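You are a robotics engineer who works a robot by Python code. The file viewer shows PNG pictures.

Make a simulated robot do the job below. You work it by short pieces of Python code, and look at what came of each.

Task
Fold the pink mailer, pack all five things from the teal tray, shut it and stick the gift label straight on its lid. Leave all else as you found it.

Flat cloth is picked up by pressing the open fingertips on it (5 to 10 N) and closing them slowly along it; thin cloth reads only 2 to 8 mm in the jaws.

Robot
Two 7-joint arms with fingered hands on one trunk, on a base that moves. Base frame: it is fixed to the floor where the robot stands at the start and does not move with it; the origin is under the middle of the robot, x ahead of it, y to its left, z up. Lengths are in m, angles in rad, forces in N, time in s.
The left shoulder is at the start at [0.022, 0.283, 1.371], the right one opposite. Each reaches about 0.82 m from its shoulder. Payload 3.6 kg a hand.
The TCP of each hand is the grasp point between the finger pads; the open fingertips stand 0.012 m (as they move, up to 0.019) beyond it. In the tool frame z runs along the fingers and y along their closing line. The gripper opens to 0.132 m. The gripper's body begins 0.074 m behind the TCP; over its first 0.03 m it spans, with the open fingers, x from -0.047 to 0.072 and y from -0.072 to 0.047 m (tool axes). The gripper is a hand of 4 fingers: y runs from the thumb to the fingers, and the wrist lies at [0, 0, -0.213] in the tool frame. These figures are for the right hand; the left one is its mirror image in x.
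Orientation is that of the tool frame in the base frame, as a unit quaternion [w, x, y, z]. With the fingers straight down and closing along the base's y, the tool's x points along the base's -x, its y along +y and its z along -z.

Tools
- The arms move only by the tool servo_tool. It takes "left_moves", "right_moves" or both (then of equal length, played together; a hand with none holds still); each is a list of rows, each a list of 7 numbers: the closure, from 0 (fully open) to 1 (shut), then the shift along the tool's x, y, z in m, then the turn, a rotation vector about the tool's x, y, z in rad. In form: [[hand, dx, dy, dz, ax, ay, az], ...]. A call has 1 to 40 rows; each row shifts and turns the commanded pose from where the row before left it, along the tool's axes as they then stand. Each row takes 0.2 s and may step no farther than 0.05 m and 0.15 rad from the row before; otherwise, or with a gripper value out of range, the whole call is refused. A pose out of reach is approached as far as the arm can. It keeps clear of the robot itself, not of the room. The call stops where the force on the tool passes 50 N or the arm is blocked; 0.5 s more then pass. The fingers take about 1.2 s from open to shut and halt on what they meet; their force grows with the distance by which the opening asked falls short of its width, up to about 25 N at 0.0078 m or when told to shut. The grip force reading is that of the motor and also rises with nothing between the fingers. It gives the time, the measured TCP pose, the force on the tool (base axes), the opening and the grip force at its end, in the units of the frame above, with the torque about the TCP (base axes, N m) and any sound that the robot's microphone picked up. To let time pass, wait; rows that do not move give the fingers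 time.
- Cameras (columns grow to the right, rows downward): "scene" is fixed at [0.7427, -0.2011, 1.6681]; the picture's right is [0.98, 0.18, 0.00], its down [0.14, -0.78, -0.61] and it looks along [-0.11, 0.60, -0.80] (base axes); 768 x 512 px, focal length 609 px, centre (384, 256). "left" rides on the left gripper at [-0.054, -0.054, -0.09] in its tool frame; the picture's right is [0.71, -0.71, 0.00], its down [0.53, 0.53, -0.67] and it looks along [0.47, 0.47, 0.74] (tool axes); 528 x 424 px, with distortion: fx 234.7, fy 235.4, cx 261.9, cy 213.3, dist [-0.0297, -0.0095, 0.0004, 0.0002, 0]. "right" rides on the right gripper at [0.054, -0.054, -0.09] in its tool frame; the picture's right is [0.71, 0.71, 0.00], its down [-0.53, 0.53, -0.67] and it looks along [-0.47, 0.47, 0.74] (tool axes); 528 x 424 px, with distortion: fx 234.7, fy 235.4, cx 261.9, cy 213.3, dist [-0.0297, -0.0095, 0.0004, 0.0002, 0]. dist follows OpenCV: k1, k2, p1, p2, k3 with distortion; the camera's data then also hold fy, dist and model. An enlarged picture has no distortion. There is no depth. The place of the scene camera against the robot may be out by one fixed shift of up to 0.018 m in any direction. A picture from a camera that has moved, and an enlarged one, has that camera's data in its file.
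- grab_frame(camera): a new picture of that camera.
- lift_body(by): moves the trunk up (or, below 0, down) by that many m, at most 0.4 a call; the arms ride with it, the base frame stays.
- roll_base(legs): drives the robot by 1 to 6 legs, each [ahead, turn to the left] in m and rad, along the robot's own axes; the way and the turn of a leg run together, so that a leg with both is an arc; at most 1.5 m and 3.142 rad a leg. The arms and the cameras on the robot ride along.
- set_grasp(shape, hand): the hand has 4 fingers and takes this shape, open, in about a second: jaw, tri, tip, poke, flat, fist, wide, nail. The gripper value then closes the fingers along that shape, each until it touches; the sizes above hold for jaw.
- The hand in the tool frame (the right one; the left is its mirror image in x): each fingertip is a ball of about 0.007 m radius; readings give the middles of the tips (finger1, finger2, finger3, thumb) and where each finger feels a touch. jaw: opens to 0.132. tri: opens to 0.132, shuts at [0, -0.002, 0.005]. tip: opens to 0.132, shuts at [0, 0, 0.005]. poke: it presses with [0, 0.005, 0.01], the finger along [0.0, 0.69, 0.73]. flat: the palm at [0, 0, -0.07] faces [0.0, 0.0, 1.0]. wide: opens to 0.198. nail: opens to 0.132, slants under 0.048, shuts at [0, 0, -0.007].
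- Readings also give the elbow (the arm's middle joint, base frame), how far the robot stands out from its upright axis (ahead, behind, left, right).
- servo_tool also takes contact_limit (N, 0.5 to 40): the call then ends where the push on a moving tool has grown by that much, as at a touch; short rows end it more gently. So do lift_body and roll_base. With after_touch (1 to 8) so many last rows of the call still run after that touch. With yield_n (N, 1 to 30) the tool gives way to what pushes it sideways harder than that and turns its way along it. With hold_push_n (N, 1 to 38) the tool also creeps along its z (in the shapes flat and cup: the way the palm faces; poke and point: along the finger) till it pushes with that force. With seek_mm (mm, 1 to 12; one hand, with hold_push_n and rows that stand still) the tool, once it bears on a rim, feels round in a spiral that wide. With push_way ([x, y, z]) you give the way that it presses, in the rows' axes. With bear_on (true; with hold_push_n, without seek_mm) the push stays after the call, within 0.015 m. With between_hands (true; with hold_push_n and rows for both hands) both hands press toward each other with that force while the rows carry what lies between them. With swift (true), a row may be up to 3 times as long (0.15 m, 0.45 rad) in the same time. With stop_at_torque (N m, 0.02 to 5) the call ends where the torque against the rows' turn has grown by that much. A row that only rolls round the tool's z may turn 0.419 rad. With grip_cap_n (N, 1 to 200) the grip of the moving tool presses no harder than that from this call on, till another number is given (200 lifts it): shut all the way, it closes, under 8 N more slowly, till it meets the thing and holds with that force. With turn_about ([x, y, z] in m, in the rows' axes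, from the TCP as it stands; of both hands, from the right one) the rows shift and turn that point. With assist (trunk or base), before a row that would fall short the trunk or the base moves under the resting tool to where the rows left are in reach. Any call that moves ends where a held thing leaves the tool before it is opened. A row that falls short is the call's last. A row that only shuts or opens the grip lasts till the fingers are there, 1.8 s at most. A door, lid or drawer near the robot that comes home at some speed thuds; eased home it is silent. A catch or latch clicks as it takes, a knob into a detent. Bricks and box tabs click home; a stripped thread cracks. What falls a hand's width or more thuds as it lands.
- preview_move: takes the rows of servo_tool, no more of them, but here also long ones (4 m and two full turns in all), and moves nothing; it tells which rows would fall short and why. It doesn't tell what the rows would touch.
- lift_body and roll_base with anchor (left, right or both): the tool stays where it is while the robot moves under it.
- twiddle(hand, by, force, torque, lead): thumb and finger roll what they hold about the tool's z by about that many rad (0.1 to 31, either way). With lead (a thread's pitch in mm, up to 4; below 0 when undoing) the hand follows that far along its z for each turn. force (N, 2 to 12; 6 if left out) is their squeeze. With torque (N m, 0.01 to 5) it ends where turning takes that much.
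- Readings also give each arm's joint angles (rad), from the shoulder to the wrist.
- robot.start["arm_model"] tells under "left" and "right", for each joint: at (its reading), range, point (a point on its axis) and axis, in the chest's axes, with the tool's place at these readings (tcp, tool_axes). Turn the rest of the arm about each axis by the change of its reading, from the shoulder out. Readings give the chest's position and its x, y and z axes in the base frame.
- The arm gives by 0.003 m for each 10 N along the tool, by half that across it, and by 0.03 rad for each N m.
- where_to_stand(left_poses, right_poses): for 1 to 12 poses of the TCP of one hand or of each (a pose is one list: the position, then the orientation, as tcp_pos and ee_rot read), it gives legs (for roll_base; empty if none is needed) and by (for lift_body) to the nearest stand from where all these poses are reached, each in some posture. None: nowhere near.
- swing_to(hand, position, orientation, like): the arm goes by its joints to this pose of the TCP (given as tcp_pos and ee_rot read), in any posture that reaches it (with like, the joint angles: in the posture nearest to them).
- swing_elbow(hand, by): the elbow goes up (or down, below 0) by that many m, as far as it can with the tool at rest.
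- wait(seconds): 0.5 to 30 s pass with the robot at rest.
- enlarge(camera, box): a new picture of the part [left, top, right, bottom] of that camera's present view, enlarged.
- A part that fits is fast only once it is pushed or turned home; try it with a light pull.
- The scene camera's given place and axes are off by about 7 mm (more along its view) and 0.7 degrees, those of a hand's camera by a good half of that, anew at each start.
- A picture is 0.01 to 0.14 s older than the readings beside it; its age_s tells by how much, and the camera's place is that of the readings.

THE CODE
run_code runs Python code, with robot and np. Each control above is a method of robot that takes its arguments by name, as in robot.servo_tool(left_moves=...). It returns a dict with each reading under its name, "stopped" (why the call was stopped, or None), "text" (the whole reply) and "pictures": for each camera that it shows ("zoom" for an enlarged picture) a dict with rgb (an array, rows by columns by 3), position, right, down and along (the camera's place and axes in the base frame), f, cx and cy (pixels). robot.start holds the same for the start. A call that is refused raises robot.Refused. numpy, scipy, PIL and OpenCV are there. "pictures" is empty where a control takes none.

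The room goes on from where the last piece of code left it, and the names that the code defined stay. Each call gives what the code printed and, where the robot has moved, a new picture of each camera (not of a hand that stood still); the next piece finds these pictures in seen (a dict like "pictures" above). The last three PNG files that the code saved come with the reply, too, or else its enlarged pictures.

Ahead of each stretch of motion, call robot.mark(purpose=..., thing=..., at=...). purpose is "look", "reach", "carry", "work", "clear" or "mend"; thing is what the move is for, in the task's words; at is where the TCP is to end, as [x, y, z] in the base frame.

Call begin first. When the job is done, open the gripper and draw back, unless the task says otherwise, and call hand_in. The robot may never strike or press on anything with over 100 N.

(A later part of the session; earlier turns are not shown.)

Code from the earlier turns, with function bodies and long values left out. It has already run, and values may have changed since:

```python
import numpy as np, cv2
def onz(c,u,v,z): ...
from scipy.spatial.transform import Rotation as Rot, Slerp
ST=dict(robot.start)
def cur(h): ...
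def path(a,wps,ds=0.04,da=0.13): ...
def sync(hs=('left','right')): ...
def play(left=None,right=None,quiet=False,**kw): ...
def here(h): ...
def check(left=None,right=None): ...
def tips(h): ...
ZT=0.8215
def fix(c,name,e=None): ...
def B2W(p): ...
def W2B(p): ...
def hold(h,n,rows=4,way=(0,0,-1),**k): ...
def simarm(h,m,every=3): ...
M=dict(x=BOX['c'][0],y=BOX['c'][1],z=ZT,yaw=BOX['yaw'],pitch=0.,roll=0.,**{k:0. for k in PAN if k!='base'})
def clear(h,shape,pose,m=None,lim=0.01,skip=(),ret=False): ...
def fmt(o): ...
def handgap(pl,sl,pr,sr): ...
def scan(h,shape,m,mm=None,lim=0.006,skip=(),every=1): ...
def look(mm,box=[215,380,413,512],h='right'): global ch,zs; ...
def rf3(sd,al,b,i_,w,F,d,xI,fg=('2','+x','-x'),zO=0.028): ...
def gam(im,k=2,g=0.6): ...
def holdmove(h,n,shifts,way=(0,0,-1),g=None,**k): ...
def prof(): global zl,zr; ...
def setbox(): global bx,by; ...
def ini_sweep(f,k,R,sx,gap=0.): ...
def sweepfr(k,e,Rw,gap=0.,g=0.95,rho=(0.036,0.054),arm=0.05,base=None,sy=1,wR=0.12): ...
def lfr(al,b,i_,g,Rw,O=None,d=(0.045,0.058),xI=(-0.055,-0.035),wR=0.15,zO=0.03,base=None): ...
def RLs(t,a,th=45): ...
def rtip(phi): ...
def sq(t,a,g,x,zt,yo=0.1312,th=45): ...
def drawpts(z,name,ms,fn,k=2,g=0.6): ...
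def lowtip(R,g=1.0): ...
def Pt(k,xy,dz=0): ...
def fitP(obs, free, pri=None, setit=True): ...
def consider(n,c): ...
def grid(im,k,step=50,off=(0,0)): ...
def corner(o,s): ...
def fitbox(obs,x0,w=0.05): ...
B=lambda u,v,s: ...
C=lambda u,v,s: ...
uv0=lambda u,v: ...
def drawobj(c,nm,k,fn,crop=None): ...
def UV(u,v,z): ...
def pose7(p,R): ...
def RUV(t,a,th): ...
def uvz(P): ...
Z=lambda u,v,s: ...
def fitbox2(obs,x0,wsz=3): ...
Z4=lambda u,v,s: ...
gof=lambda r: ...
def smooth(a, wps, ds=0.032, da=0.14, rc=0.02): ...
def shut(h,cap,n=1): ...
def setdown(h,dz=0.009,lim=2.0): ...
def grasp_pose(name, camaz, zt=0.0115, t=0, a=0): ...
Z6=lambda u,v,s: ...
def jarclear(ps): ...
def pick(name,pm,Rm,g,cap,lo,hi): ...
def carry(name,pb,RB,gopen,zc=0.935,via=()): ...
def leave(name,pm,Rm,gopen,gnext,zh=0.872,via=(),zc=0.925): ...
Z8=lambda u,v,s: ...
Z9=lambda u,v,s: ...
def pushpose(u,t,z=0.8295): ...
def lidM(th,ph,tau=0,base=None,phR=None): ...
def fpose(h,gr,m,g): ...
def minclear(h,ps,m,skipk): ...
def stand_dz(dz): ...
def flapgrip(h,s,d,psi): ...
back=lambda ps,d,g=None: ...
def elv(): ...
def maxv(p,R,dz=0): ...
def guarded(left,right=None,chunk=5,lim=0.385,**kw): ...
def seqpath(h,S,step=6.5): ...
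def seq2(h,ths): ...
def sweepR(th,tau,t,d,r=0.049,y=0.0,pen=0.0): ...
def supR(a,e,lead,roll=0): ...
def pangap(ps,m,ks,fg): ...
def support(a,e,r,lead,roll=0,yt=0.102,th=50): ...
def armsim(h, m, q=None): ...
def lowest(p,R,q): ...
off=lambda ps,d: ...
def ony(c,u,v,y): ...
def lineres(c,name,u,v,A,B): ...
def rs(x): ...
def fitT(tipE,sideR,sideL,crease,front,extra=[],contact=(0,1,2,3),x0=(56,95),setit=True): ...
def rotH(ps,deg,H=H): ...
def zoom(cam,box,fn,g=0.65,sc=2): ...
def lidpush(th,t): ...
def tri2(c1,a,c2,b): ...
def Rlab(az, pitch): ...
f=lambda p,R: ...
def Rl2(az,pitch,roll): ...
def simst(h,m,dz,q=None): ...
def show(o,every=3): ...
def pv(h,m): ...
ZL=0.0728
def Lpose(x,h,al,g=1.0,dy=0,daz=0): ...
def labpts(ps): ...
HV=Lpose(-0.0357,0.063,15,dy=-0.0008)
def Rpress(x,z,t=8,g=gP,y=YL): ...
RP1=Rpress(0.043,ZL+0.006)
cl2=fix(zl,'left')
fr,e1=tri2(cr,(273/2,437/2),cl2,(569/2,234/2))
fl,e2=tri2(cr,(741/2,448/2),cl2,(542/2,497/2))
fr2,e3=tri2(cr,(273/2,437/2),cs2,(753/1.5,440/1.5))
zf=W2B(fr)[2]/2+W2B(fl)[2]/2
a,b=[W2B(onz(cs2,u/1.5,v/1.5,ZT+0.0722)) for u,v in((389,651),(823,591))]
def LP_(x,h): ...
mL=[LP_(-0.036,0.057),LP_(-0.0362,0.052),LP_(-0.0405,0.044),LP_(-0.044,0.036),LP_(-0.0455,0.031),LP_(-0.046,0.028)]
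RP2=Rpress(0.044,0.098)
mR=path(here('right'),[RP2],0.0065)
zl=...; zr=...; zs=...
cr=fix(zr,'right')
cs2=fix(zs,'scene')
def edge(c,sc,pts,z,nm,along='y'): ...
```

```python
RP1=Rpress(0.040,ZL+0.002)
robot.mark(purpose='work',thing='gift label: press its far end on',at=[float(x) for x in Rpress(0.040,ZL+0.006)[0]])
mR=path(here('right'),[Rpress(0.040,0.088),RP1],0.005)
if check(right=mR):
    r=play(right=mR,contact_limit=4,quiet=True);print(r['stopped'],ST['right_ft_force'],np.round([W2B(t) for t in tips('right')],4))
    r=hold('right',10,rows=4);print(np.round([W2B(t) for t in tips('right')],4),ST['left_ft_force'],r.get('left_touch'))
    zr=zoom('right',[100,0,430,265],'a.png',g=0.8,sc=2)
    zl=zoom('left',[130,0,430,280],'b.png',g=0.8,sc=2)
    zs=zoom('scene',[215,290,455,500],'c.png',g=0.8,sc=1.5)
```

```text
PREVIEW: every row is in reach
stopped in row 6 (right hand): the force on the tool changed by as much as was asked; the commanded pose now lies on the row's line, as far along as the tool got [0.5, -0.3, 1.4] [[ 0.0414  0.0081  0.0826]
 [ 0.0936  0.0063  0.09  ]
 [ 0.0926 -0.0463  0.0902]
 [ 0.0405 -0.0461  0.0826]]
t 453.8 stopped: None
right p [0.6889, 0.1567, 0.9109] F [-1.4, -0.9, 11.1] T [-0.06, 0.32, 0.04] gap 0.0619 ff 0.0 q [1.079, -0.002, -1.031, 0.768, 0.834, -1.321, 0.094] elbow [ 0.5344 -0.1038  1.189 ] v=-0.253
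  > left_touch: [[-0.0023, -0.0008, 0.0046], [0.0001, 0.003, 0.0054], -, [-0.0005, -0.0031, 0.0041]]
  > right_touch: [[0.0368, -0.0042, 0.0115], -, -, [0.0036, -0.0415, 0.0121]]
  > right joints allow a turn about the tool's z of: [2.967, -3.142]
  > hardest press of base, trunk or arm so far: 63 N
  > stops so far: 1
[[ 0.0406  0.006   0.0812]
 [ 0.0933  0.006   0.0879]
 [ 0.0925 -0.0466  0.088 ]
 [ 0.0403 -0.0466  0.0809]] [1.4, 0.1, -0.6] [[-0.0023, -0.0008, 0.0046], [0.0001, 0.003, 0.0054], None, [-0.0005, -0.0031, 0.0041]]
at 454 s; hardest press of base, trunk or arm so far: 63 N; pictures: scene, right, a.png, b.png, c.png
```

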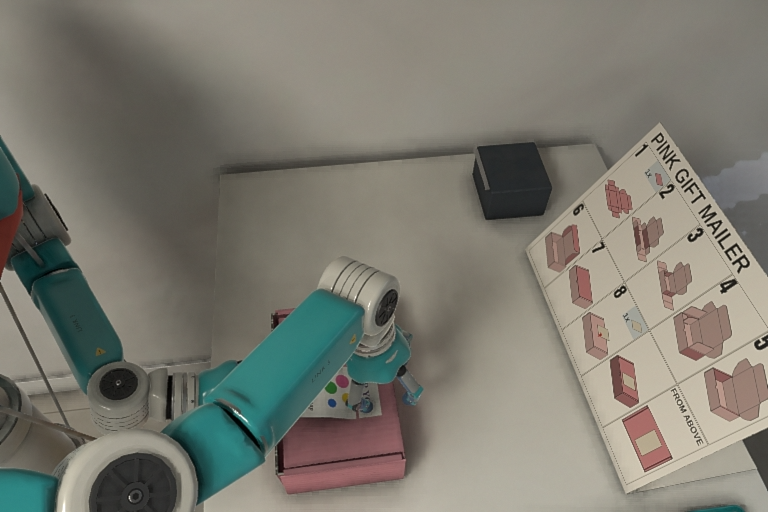

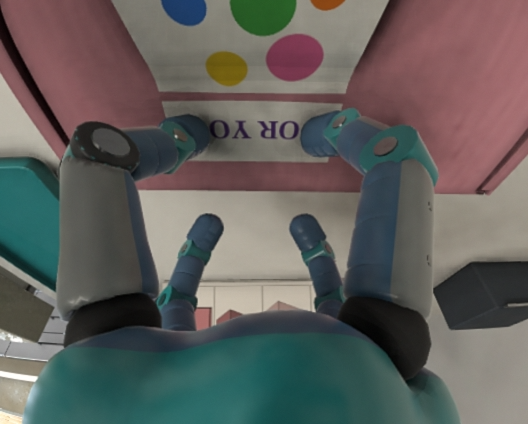

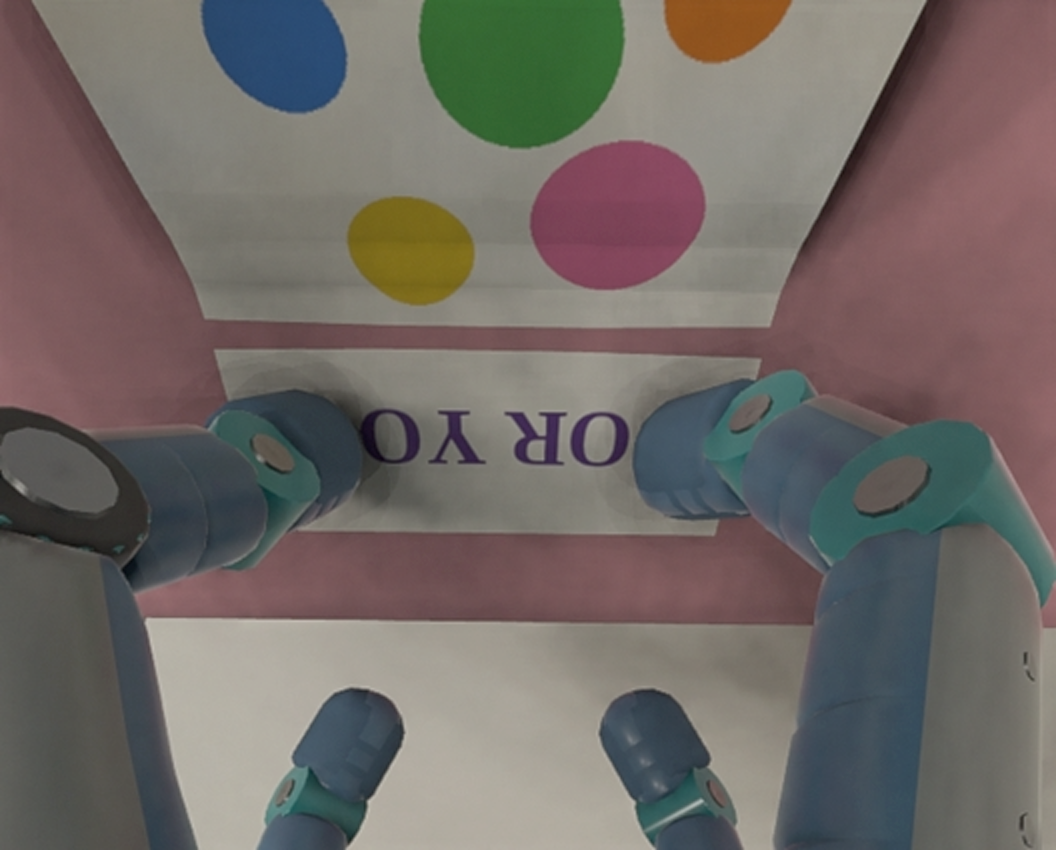

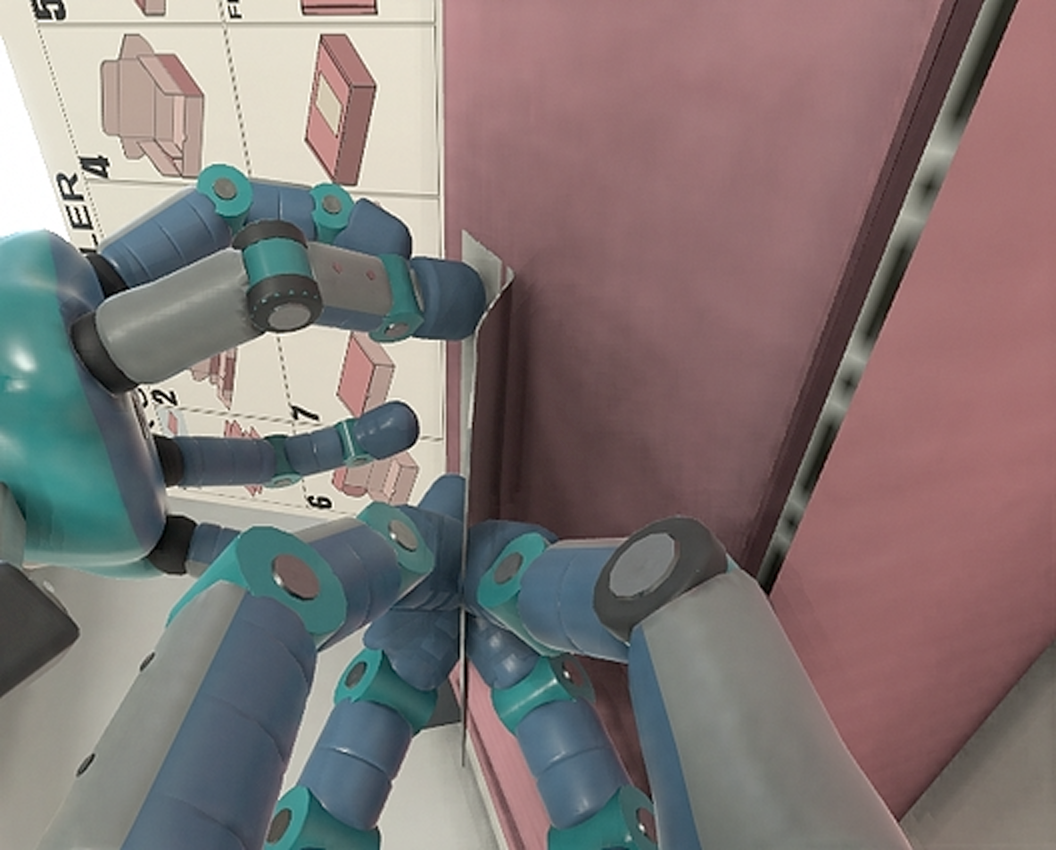

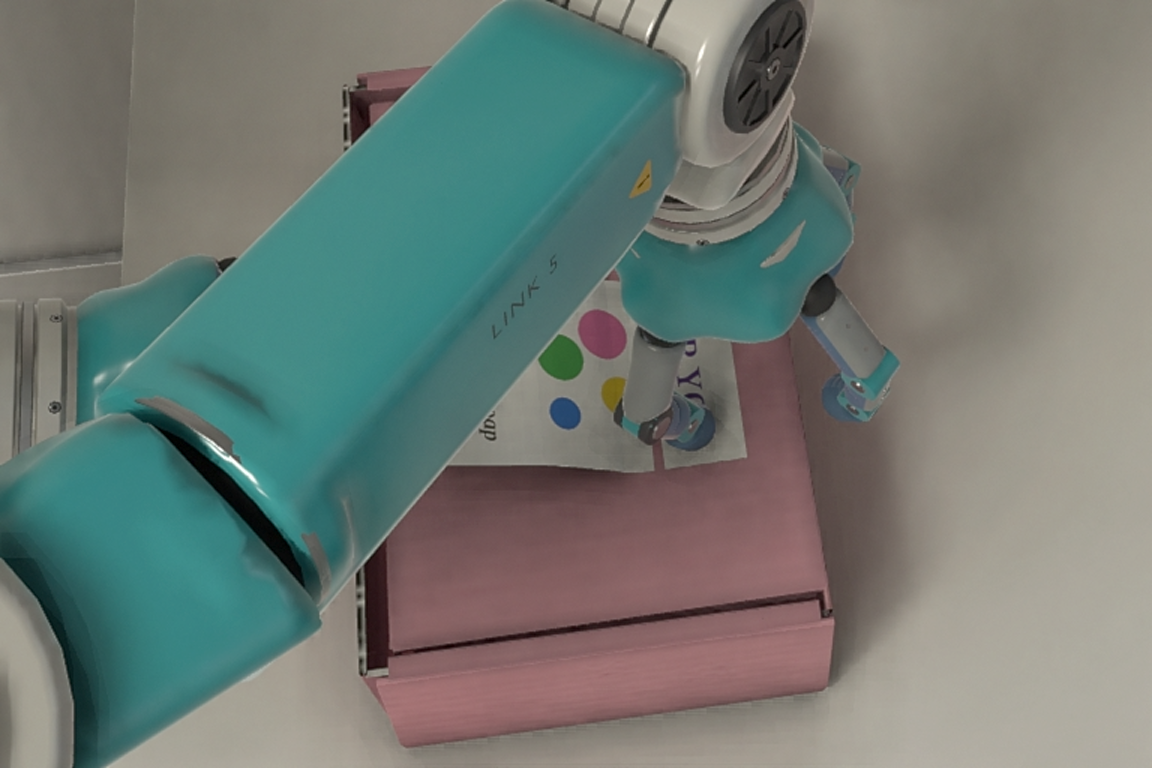

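```python
p0,R0_,g=here('left');gR=gof(0.016)
a=(p0+[0,0,0.003],R0_,gR)
b=(a[0]-R0_[:,2]*0.032,R0_,gR)
LW=(B2W([-0.075,0.17,0.16]),Rl2(-10,15,90),gR)
mL=[a]+path(a,[b],0.011)+smooth(b,[LW],0.04,0.12,0.02)
scan('left','jaw',mL,M,0.006);print(min(handgap(x,'jaw',here('right'),'jaw')[0] for x in mL));simarm('left',mL,2)
if check(left=mL):
    robot.mark(purpose='clear',thing='gift label',at=[float(x) for x in LW[0]])
    r=play(left=mL[:4],quiet=True);print(r['stopped'],ST['left_ft_force'],r.get('left_touch'),ST['right_ft_force'],np.round(W2B(cur('left')[0]),4))
    zr=zoom('right',[100,0,430,265],'a.png',g=0.8,sc=2)
    zl=zoom('left',[130,0,430,280],'b.png',g=0.8,sc=2)
    zs=zoom('scene',[215,290,455,500],'c.png',g=0.8,sc=1.5)
```

```text
0 t_m/front:3 +x_m/front:3 t_m/lid:3 t_m/tuck:3 +x_m/lid:3 +x_m/tuck:3 +x_d/lid:5 t_d/lid:5
0.037
0 [ 0.08 -0.11 -1.    1.37 -1.31 -1.09  2.29] e0.0000 elbow u0.239 v0.177 z1.026
2 [ 0.03 -0.1  -1.03  1.43 -1.33 -1.12  2.27] e0.0002 elbow u0.224 v0.180 z1.024
4 [-0.02 -0.01 -1.04  1.58 -1.29 -1.09  2.21] e0.0000 elbow u0.209 v0.208 z1.019
6 [-0.08  0.26 -0.97  1.9  -1.12 -0.97  2.09] e0.0000 elbow u0.191 v0.295 z1.023
8 [-0.12  0.56 -0.88  2.11 -0.94 -0.84  2.08] e0.0000 elbow u0.181 v0.384 z1.055
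9 [-0.12  0.62 -0.86  2.14 -0.91 -0.81  2.1 ] e0.0000 elbow u0.179 v0.402 z1.065
PREVIEW: every row is in reach
None [1.3, -0.8, 0.3] [None, None, [0.0073, 0.0035, 0.0027], [-0.0039, -0.0106, 0.0038]] [-2.7, -1.3, 11.1] [-0.0798 -0.025   0.1117]
at 455 s; hardest press of base, trunk or arm so far: 63 N; pictures: scene, left, a.png, b.png, c.png
```

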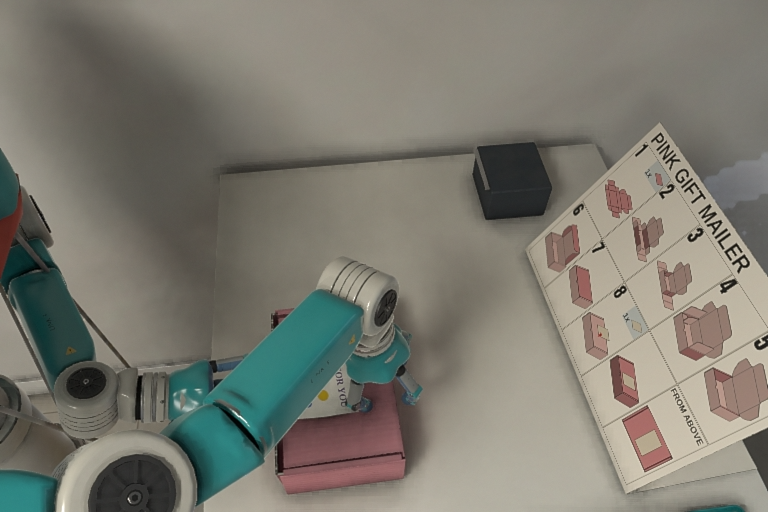

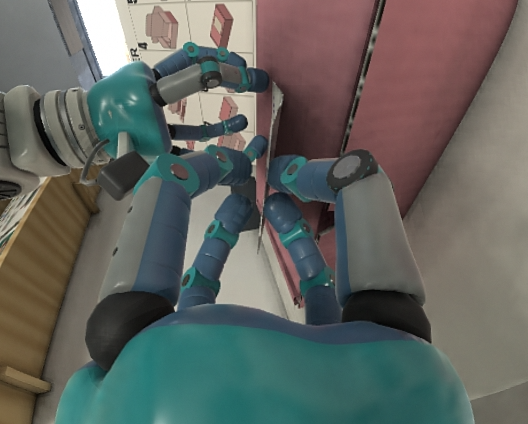

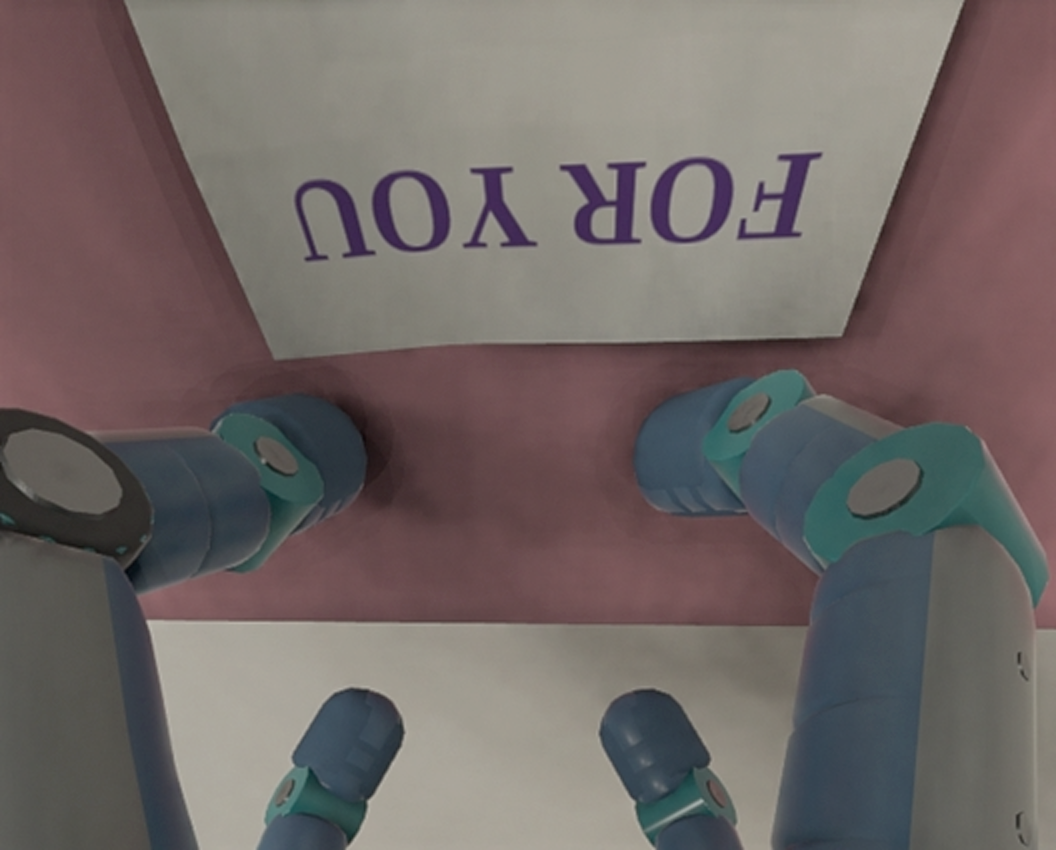

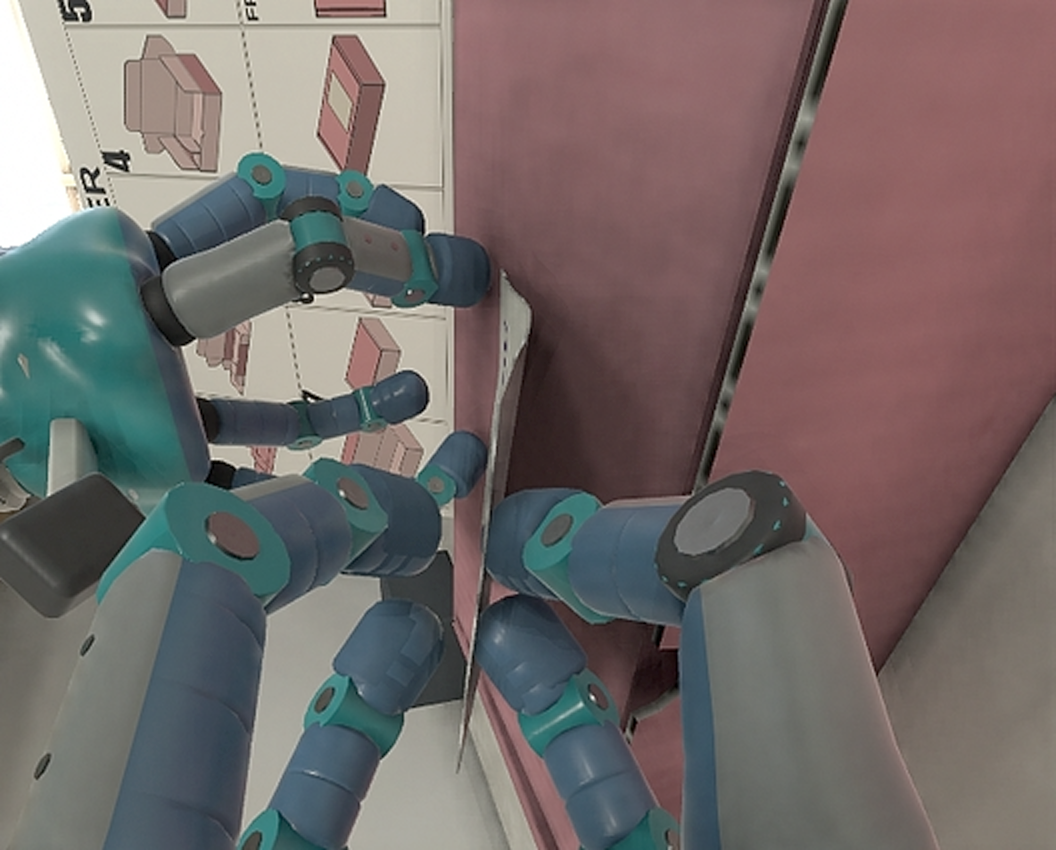

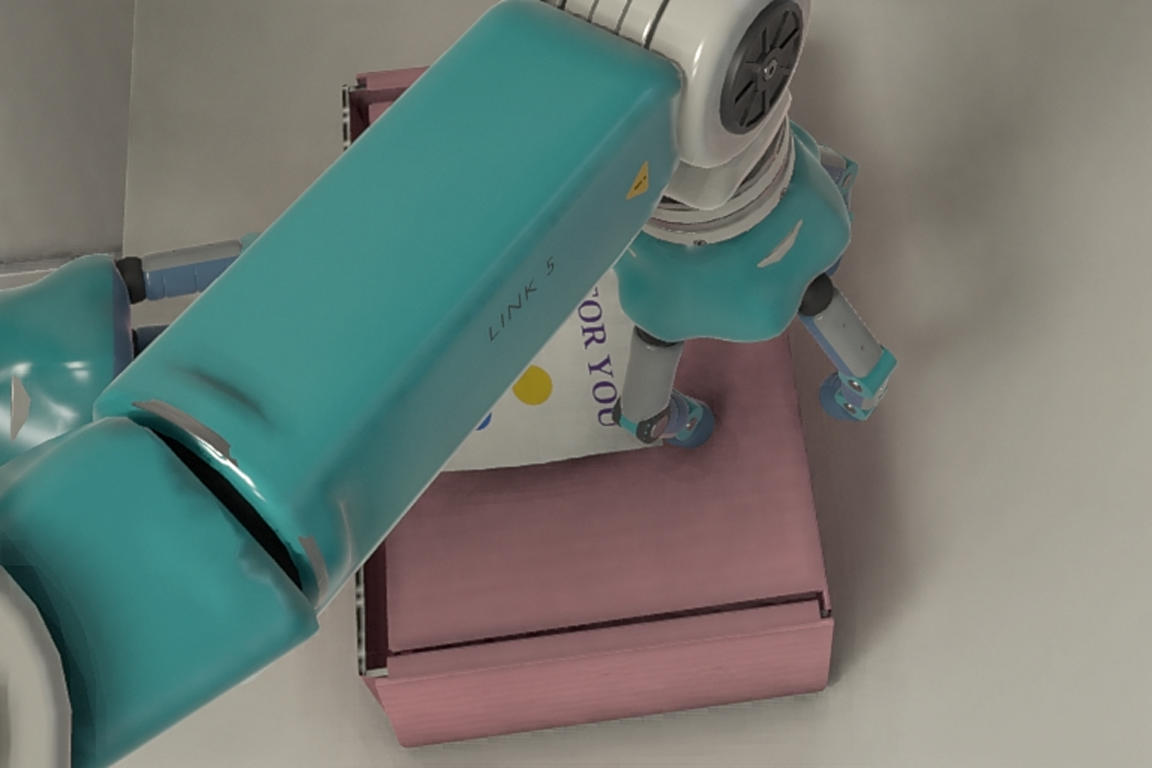

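```python
print(r['text'])
print(np.round([W2B(t) for t in tips('right')],4));print(np.round([W2B(t) for t in tips('left')],4))
z1=zoom('left',[215,140,335,260],'a.png',g=0.8,sc=2)
z2=zoom('left',[225,60,335,170],'b.png',g=0.8,sc=2)
z3=zoom('right',[100,0,430,200],'c.png',g=0.8,sc=2)
```

```text
time: 455.1
left_tcp_pos: [0.5519, 0.1052, 0.9332]
left_ee_rot: [0.513, 0.168, 0.776, 0.326]
left_ft_force: [1.3, -0.8, 0.3]
left_torque: [0.0, -0.01, -0.02]
left_finger_gap: 0.0215
left_finger_force: 4.8
left_shape: jaw
left_fingertips: [[-0.0163, 0.0005, 0.0052], [0.0003, 0.0148, 0.0053], [0.0118, 0.0005, 0.0022], [0.0004, -0.0137, 0.0024]]
left_touch: [-, -, [0.0073, 0.0035, 0.0027], [-0.0039, -0.0106, 0.0038]]
left_joint angles: [-0.003, -0.096, -1.051, 1.475, -1.339, -1.129, 2.251]
left_elbow: [0.1524, 0.2345, 1.0217]
right_tcp_pos: [0.6878, 0.1561, 0.9128]
right_ee_rot: [0.057, 0.227, 0.971, 0.038]
right_ft_force: [-2.7, -1.3, 11.1]
right_still pressing with: 10
right_torque: [0.1, 0.37, 0.08]
right_finger_gap: 0.0613
right_finger_force: 0.0
right_shape: jaw
right_fingertips: [[0.0373, -0.0005, 0.0046], [-0.0003, 0.037, 0.005], [-0.0369, -0.0008, 0.005], [-0.0002, -0.0366, 0.0049]]
right_touch: [[0.0382, -0.0034, 0.0126], -, -, -]
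right_joint angles: [1.075, 0.0, -1.031, 0.773, 0.834, -1.319, 0.098]
right_elbow: [0.5349, -0.1028, 1.1867]
left joints allow a turn about the tool's z of: [6.109, -0.698]
trunk travel left (down, up): [-0.607, 0.069]
robot x, y, heading: [0.1912, 0.0074, 0.288]
stands out: [0.572, 0.255, 0.341, 0.352]
chest position: [0.1854, 0.0082, 1.3297]
chest axes: [[0.9585, 0.2852, -0.0008], [-0.2852, 0.9585, 0.0001], [0.0008, 0.0001, 1.0]]
hardest press of base, trunk or arm so far: 63 N
stops so far: 1
[[ 0.0394  0.0058  0.0832]
 [ 0.092   0.0058  0.0901]
 [ 0.0913 -0.0468  0.0897]
 [ 0.0405 -0.0462  0.0828]]
[[-0.0713 -0.0359  0.1219]
 [-0.0723 -0.0141  0.1202]
 [-0.08   -0.0164  0.1034]
 [-0.0798 -0.0345  0.1015]]
at 455 s; hardest press of base, trunk or arm so far: 63 N; pictures: a.png, b.png, c.png
```

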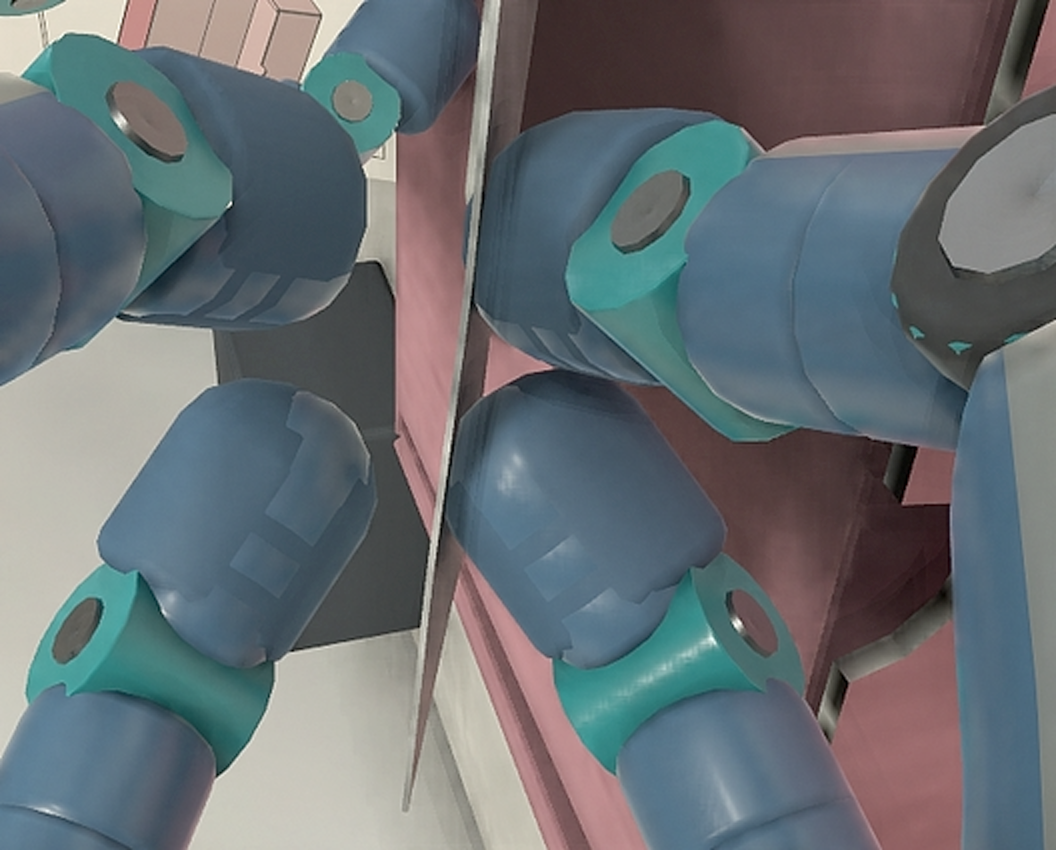

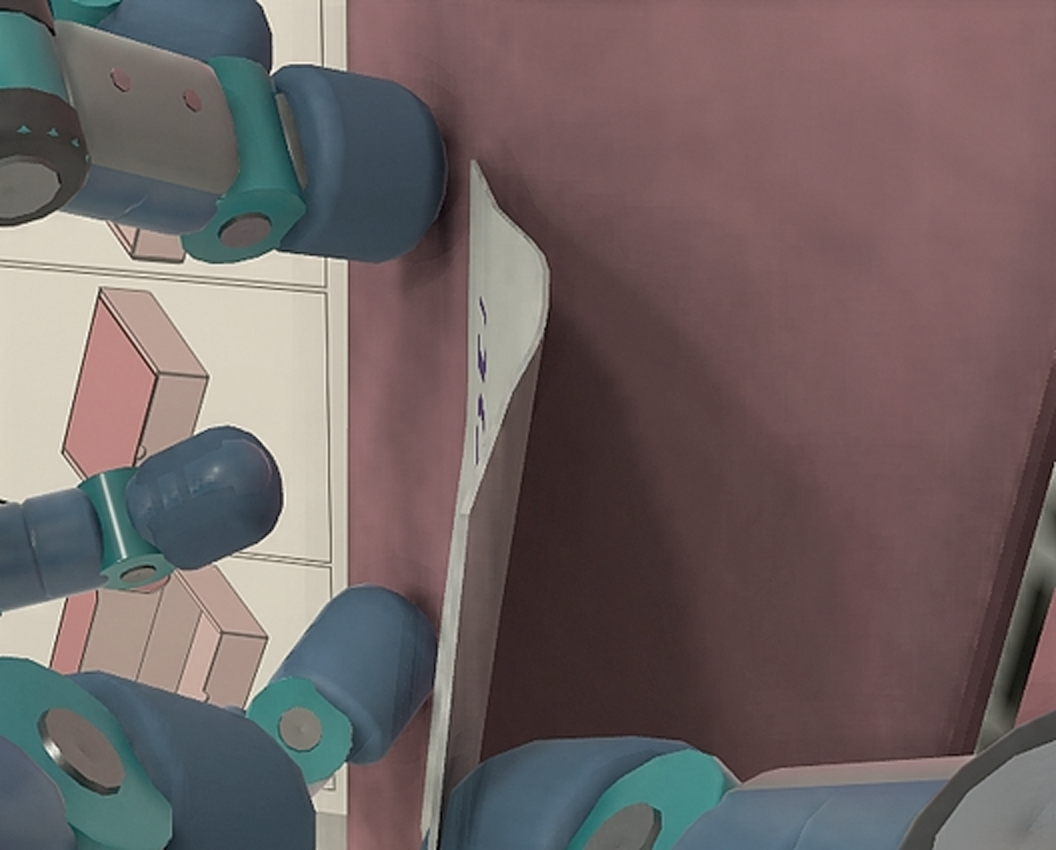

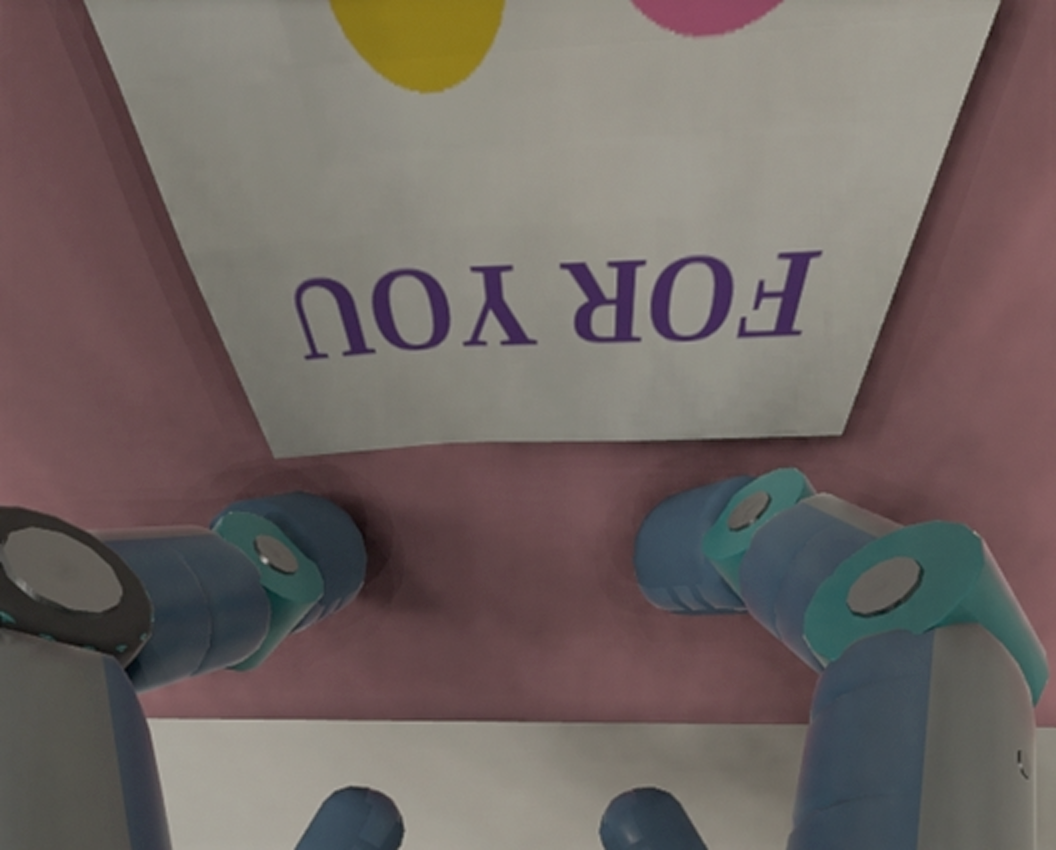

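```python
robot.mark(purpose='mend',thing='gift label: take it up again to lay it on its spot',at=[float(x) for x in HV[0]])
sync(('right',));pl,Rl_,g=here('left');Rp=here('right')
r=play(left=[(pl-[0,0,0.001],Rl_,1.0),(pl-[0,0,0.002],Rl_,1.0),(pl-[0,0,0.002],Rl_,1.0)],right=[off(Rp,(0,0,0.010)),off(Rp,(0.002,0,0.03)),off(Rp,(0.004,0,0.05))],quiet=True);sync(('right',))
print(r['stopped'],ST['left_ft_force'],ST['left_finger_force'],r.get('left_touch'),ST['left_fingertips'])
for i in range(3):
    Lp=here('left');r=play(left=[off(Lp,(0.0025,0,0.004)),off(Lp,(0.005,0,0.008))],contact_limit=6,quiet=True)
    print(r['stopped'],np.round(W2B(cur('left')[0]),4),ST['left_ft_force'],ST['left_torque'],r.get('left_touch'),r.get('heard'))
    if r['stopped']: break
zr=zoom('right',[100,0,430,265],'a.png',g=0.8,sc=2)
zl=zoom('left',[130,0,430,280],'b.png',g=0.8,sc=2)
zs=zoom('scene',[215,290,455,500],'c.png',g=0.8,sc=1.5)
```

```text
stopped in row 2 (left hand): the held thing left the tool; the commanded pose is now the measured one [-0.7, -0.7, -0.1] 16.2 [None, None, [0.0039, 0.002, 0.0034], [-0.0003, -0.0039, 0.0018]] [[-0.0058, -0.0002, 0.0007], [0.0004, 0.0067, 0.0012], [0.0068, 0.0002, 0.0011], [-0.0001, -0.0082, 0.0012]]
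None [-0.0718 -0.0247  0.1181] [0.0, 0.0, 0.1] [-0.01, 0.03, 0.01] [[-0.0028, -0.0011, 0.0025], [0.0012, 0.0044, 0.0041], [0.0037, 0.0019, 0.0052], [-0.0018, -0.0041, 0.0008]] None
None [-0.0677 -0.0256  0.1262] [0.4, -0.2, -0.2] [0.0, -0.04, -0.02] [[-0.0028, -0.0009, 0.0034], [0.0005, 0.0036, 0.0035], [0.0041, 0.0024, 0.0052], [-0.0006, -0.0046, 0.0007]] None
None [-0.0607 -0.0258  0.1342] [0.3, 0.0, -0.2] [-0.03, -0.03, 0.02] [[-0.0025, -0.0008, 0.0037], [0.0006, 0.0043, 0.0041], [0.0042, 0.0018, 0.0048], [-0.0007, -0.004, 0.0015]] None
at 459 s; hardest press of base, trunk or arm so far: 63 N; pictures: scene, left, a.png, b.png, c.png
```

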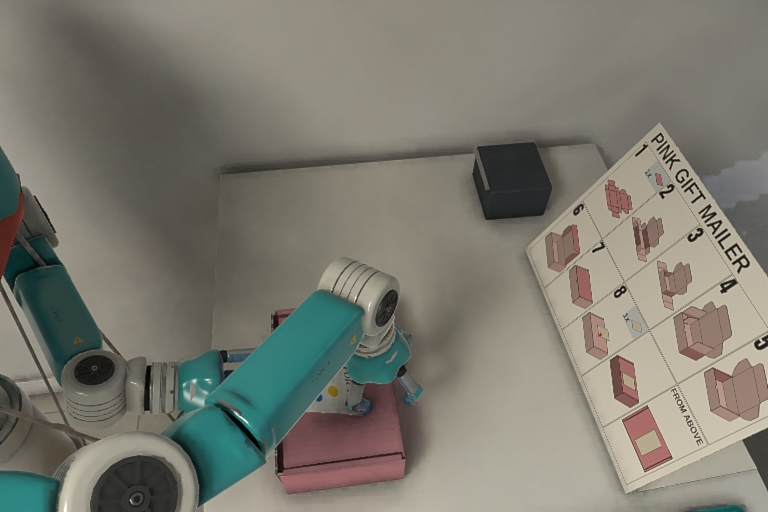

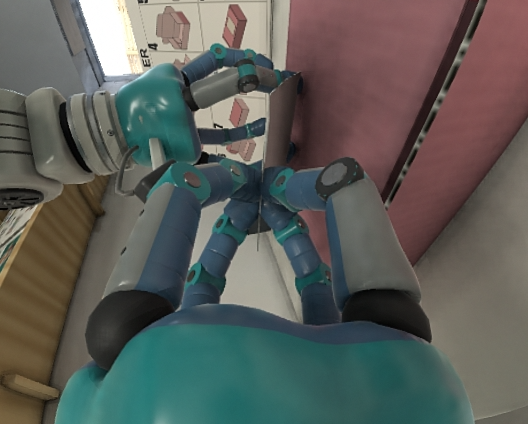

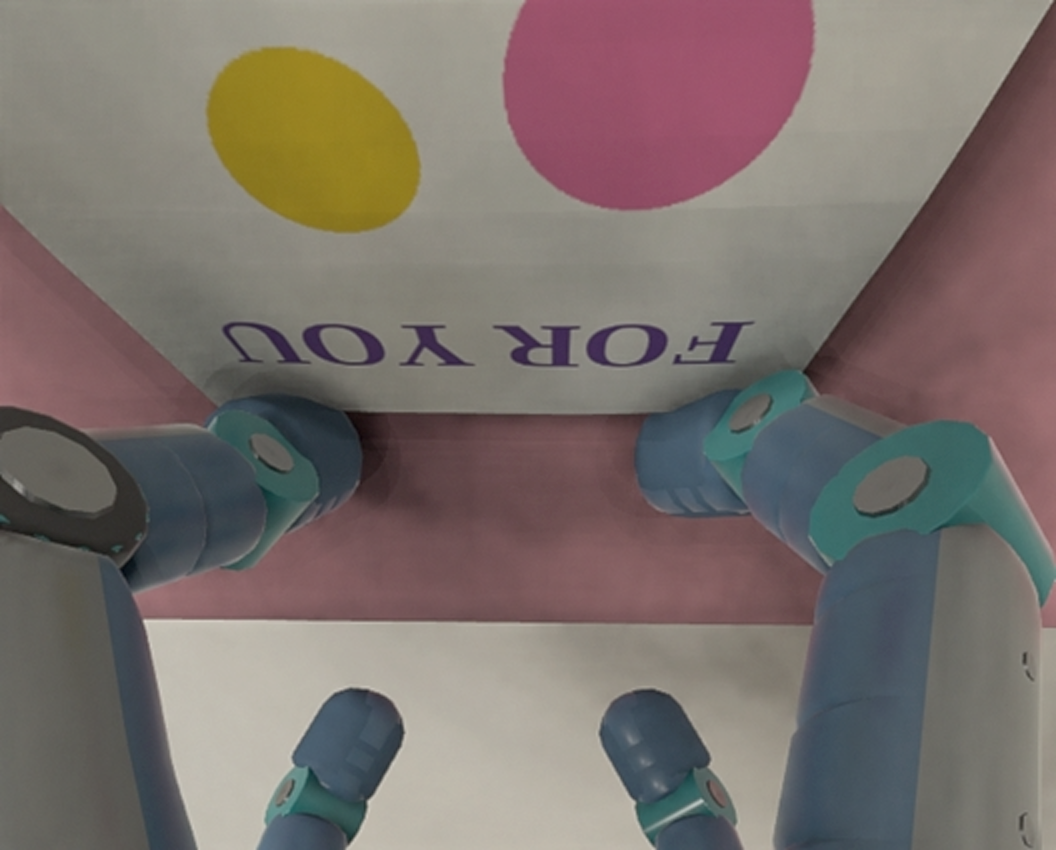

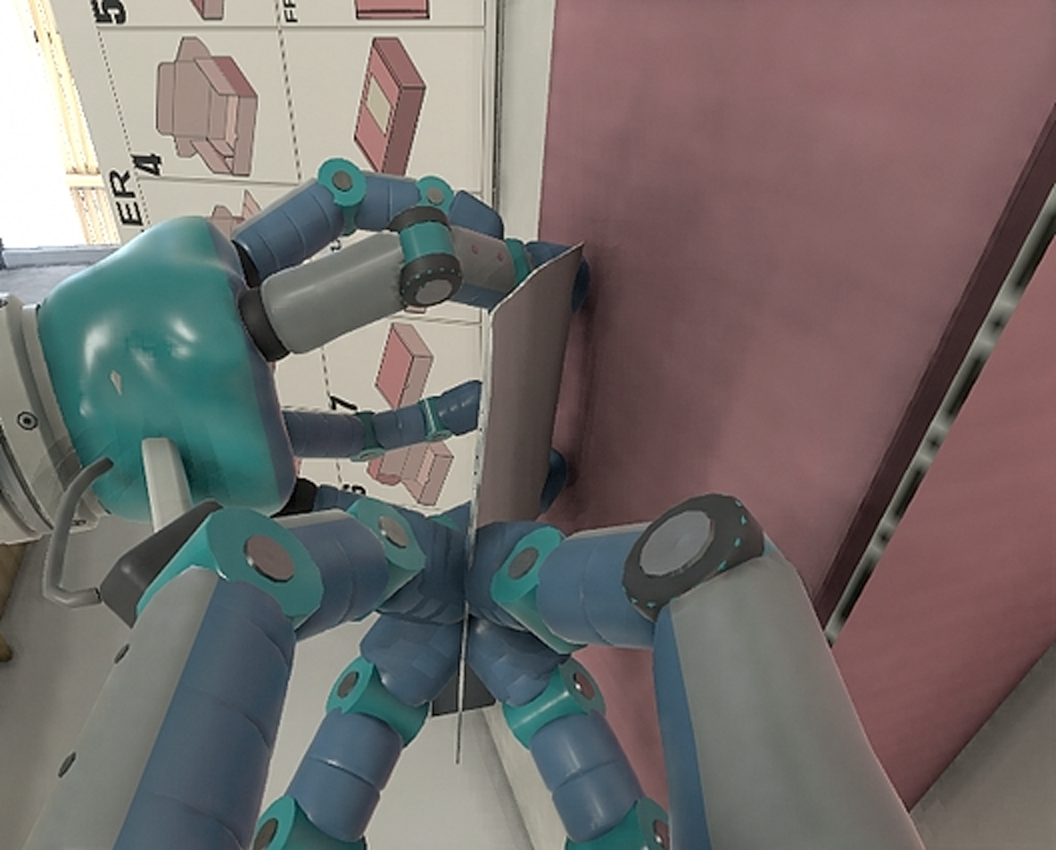

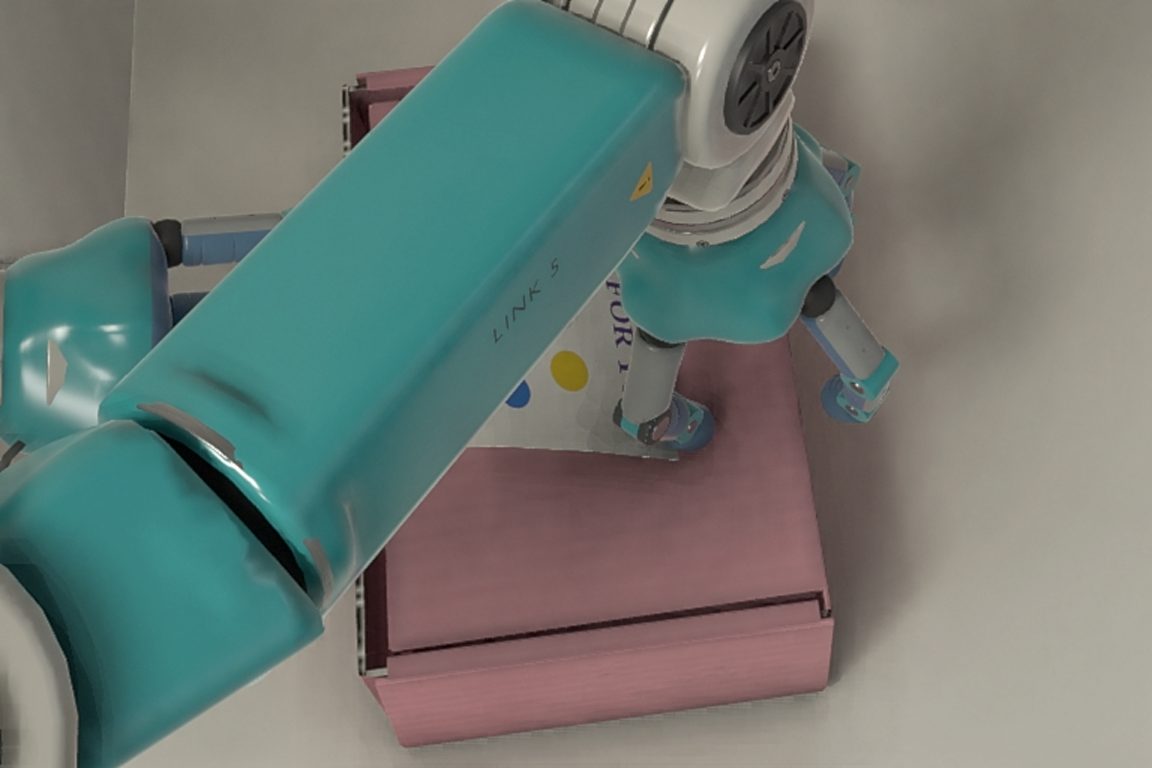

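```python
sync(('right',));print(np.round([W2B(t) for t in tips('right')],4),ST['right_ft_force'],ST['left_fingertips'],handgap(here('left'),'jaw',here('right'),'jaw'))
Rp=here('right');RP0=Rpress(0.048,0.125)
mR=[off(Rp,(0.002,0,0.008))]+path(off(Rp,(0.002,0,0.008)),[RP0],0.013)
HV2=Lpose(-0.0345,0.0645,15,dy=-0.0018,daz=0.6)
Lp=here('left');print(np.round(np.degrees(Rot.from_matrix(Lp[1]@HV2[1].T).as_rotvec()),2))
mL=[Lp]*3+path(Lp,[HV2],0.009)
mR=mR+[mR[-1]]*(len(mL)-len(mR))
print([handgap(a,'jaw',b,'jaw')[0] for a,b in zip(mL,mR)])
if check(left=mL,right=mR):
    r=play(left=mL,right=mR)
    print(np.round(W2B(cur('left')[0]),4),ST['left_fingertips'])
    zr=zoom('right',[130,0,400,217],'a.png',g=0.8,sc=2)
    zl=zoom('left',[130,0,430,280],'b.png',g=0.8,sc=2)
    zs=zoom('scene',[215,290,455,500],'c.png',g=0.8,sc=1.5)
```

```text
[[ 0.0398  0.0074  0.0823]
 [ 0.092   0.0071  0.0889]
 [ 0.091  -0.0455  0.0888]
 [ 0.0387 -0.0457  0.081 ]] [0.7, -0.8, 1.5] [[-0.0058, -0.0002, 0.0007], [0.0006, 0.0065, 0.0012], [0.0068, 0.0002, 0.0011], [0.0, -0.0071, 0.0014]] (np.float64(0.023), '2_d', 'cam')
[-0.36  0.   -0.22]
[np.float64(0.03), np.float64(0.04), np.float64(0.05), np.float64(0.056), np.float64(0.052), np.float64(0.048), np.float64(0.045)]
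PREVIEW: every row is in reach
t 461.3 stopped: None
left p [0.5931, 0.1228, 0.9582] F [0.2, -0.5, -0.1] T [-0.02, 0.03, 0.0] gap 0.0156 ff 24.5 q [0.07, -0.119, -0.958, 1.501, -1.255, -1.091, 2.138] elbow [0.1765 0.236  1.027 ] v=0.175
right p [0.6952, 0.1572, 0.9554] F [0.4, 0.0, 0.2] T [-0.02, -0.02, -0.04] gap 0.0624 ff 0.0 q [1.115, 0.054, -0.993, 0.892, 0.846, -1.426, 0.12] elbow [ 0.5471 -0.1127  1.1996] v=-0.265
  > left_touch: [[-0.0031, -0.0016, 0.0037], [0.0024, 0.0035, 0.0044], [0.0044, 0.0014, 0.005], [-0.0007, -0.004, 0.0009]]
  > left joints allow a turn about the tool's z of: [6.283, -0.175]
  > right joints allow a turn about the tool's z of: [3.142, -3.142]
  > hardest press of base, trunk or arm so far: 63 N
  > stops so far: 1
[-0.0351 -0.0215  0.1367] [[-0.0058, -0.0002, 0.0007], [0.0006, 0.0065, 0.0012], [0.0068, 0.0002, 0.0011], [0.0, -0.0071, 0.0014]]
at 461 s; hardest press of base, trunk or arm so far: 63 N; pictures: scene, right, left, a.png, b.png, c.png
```

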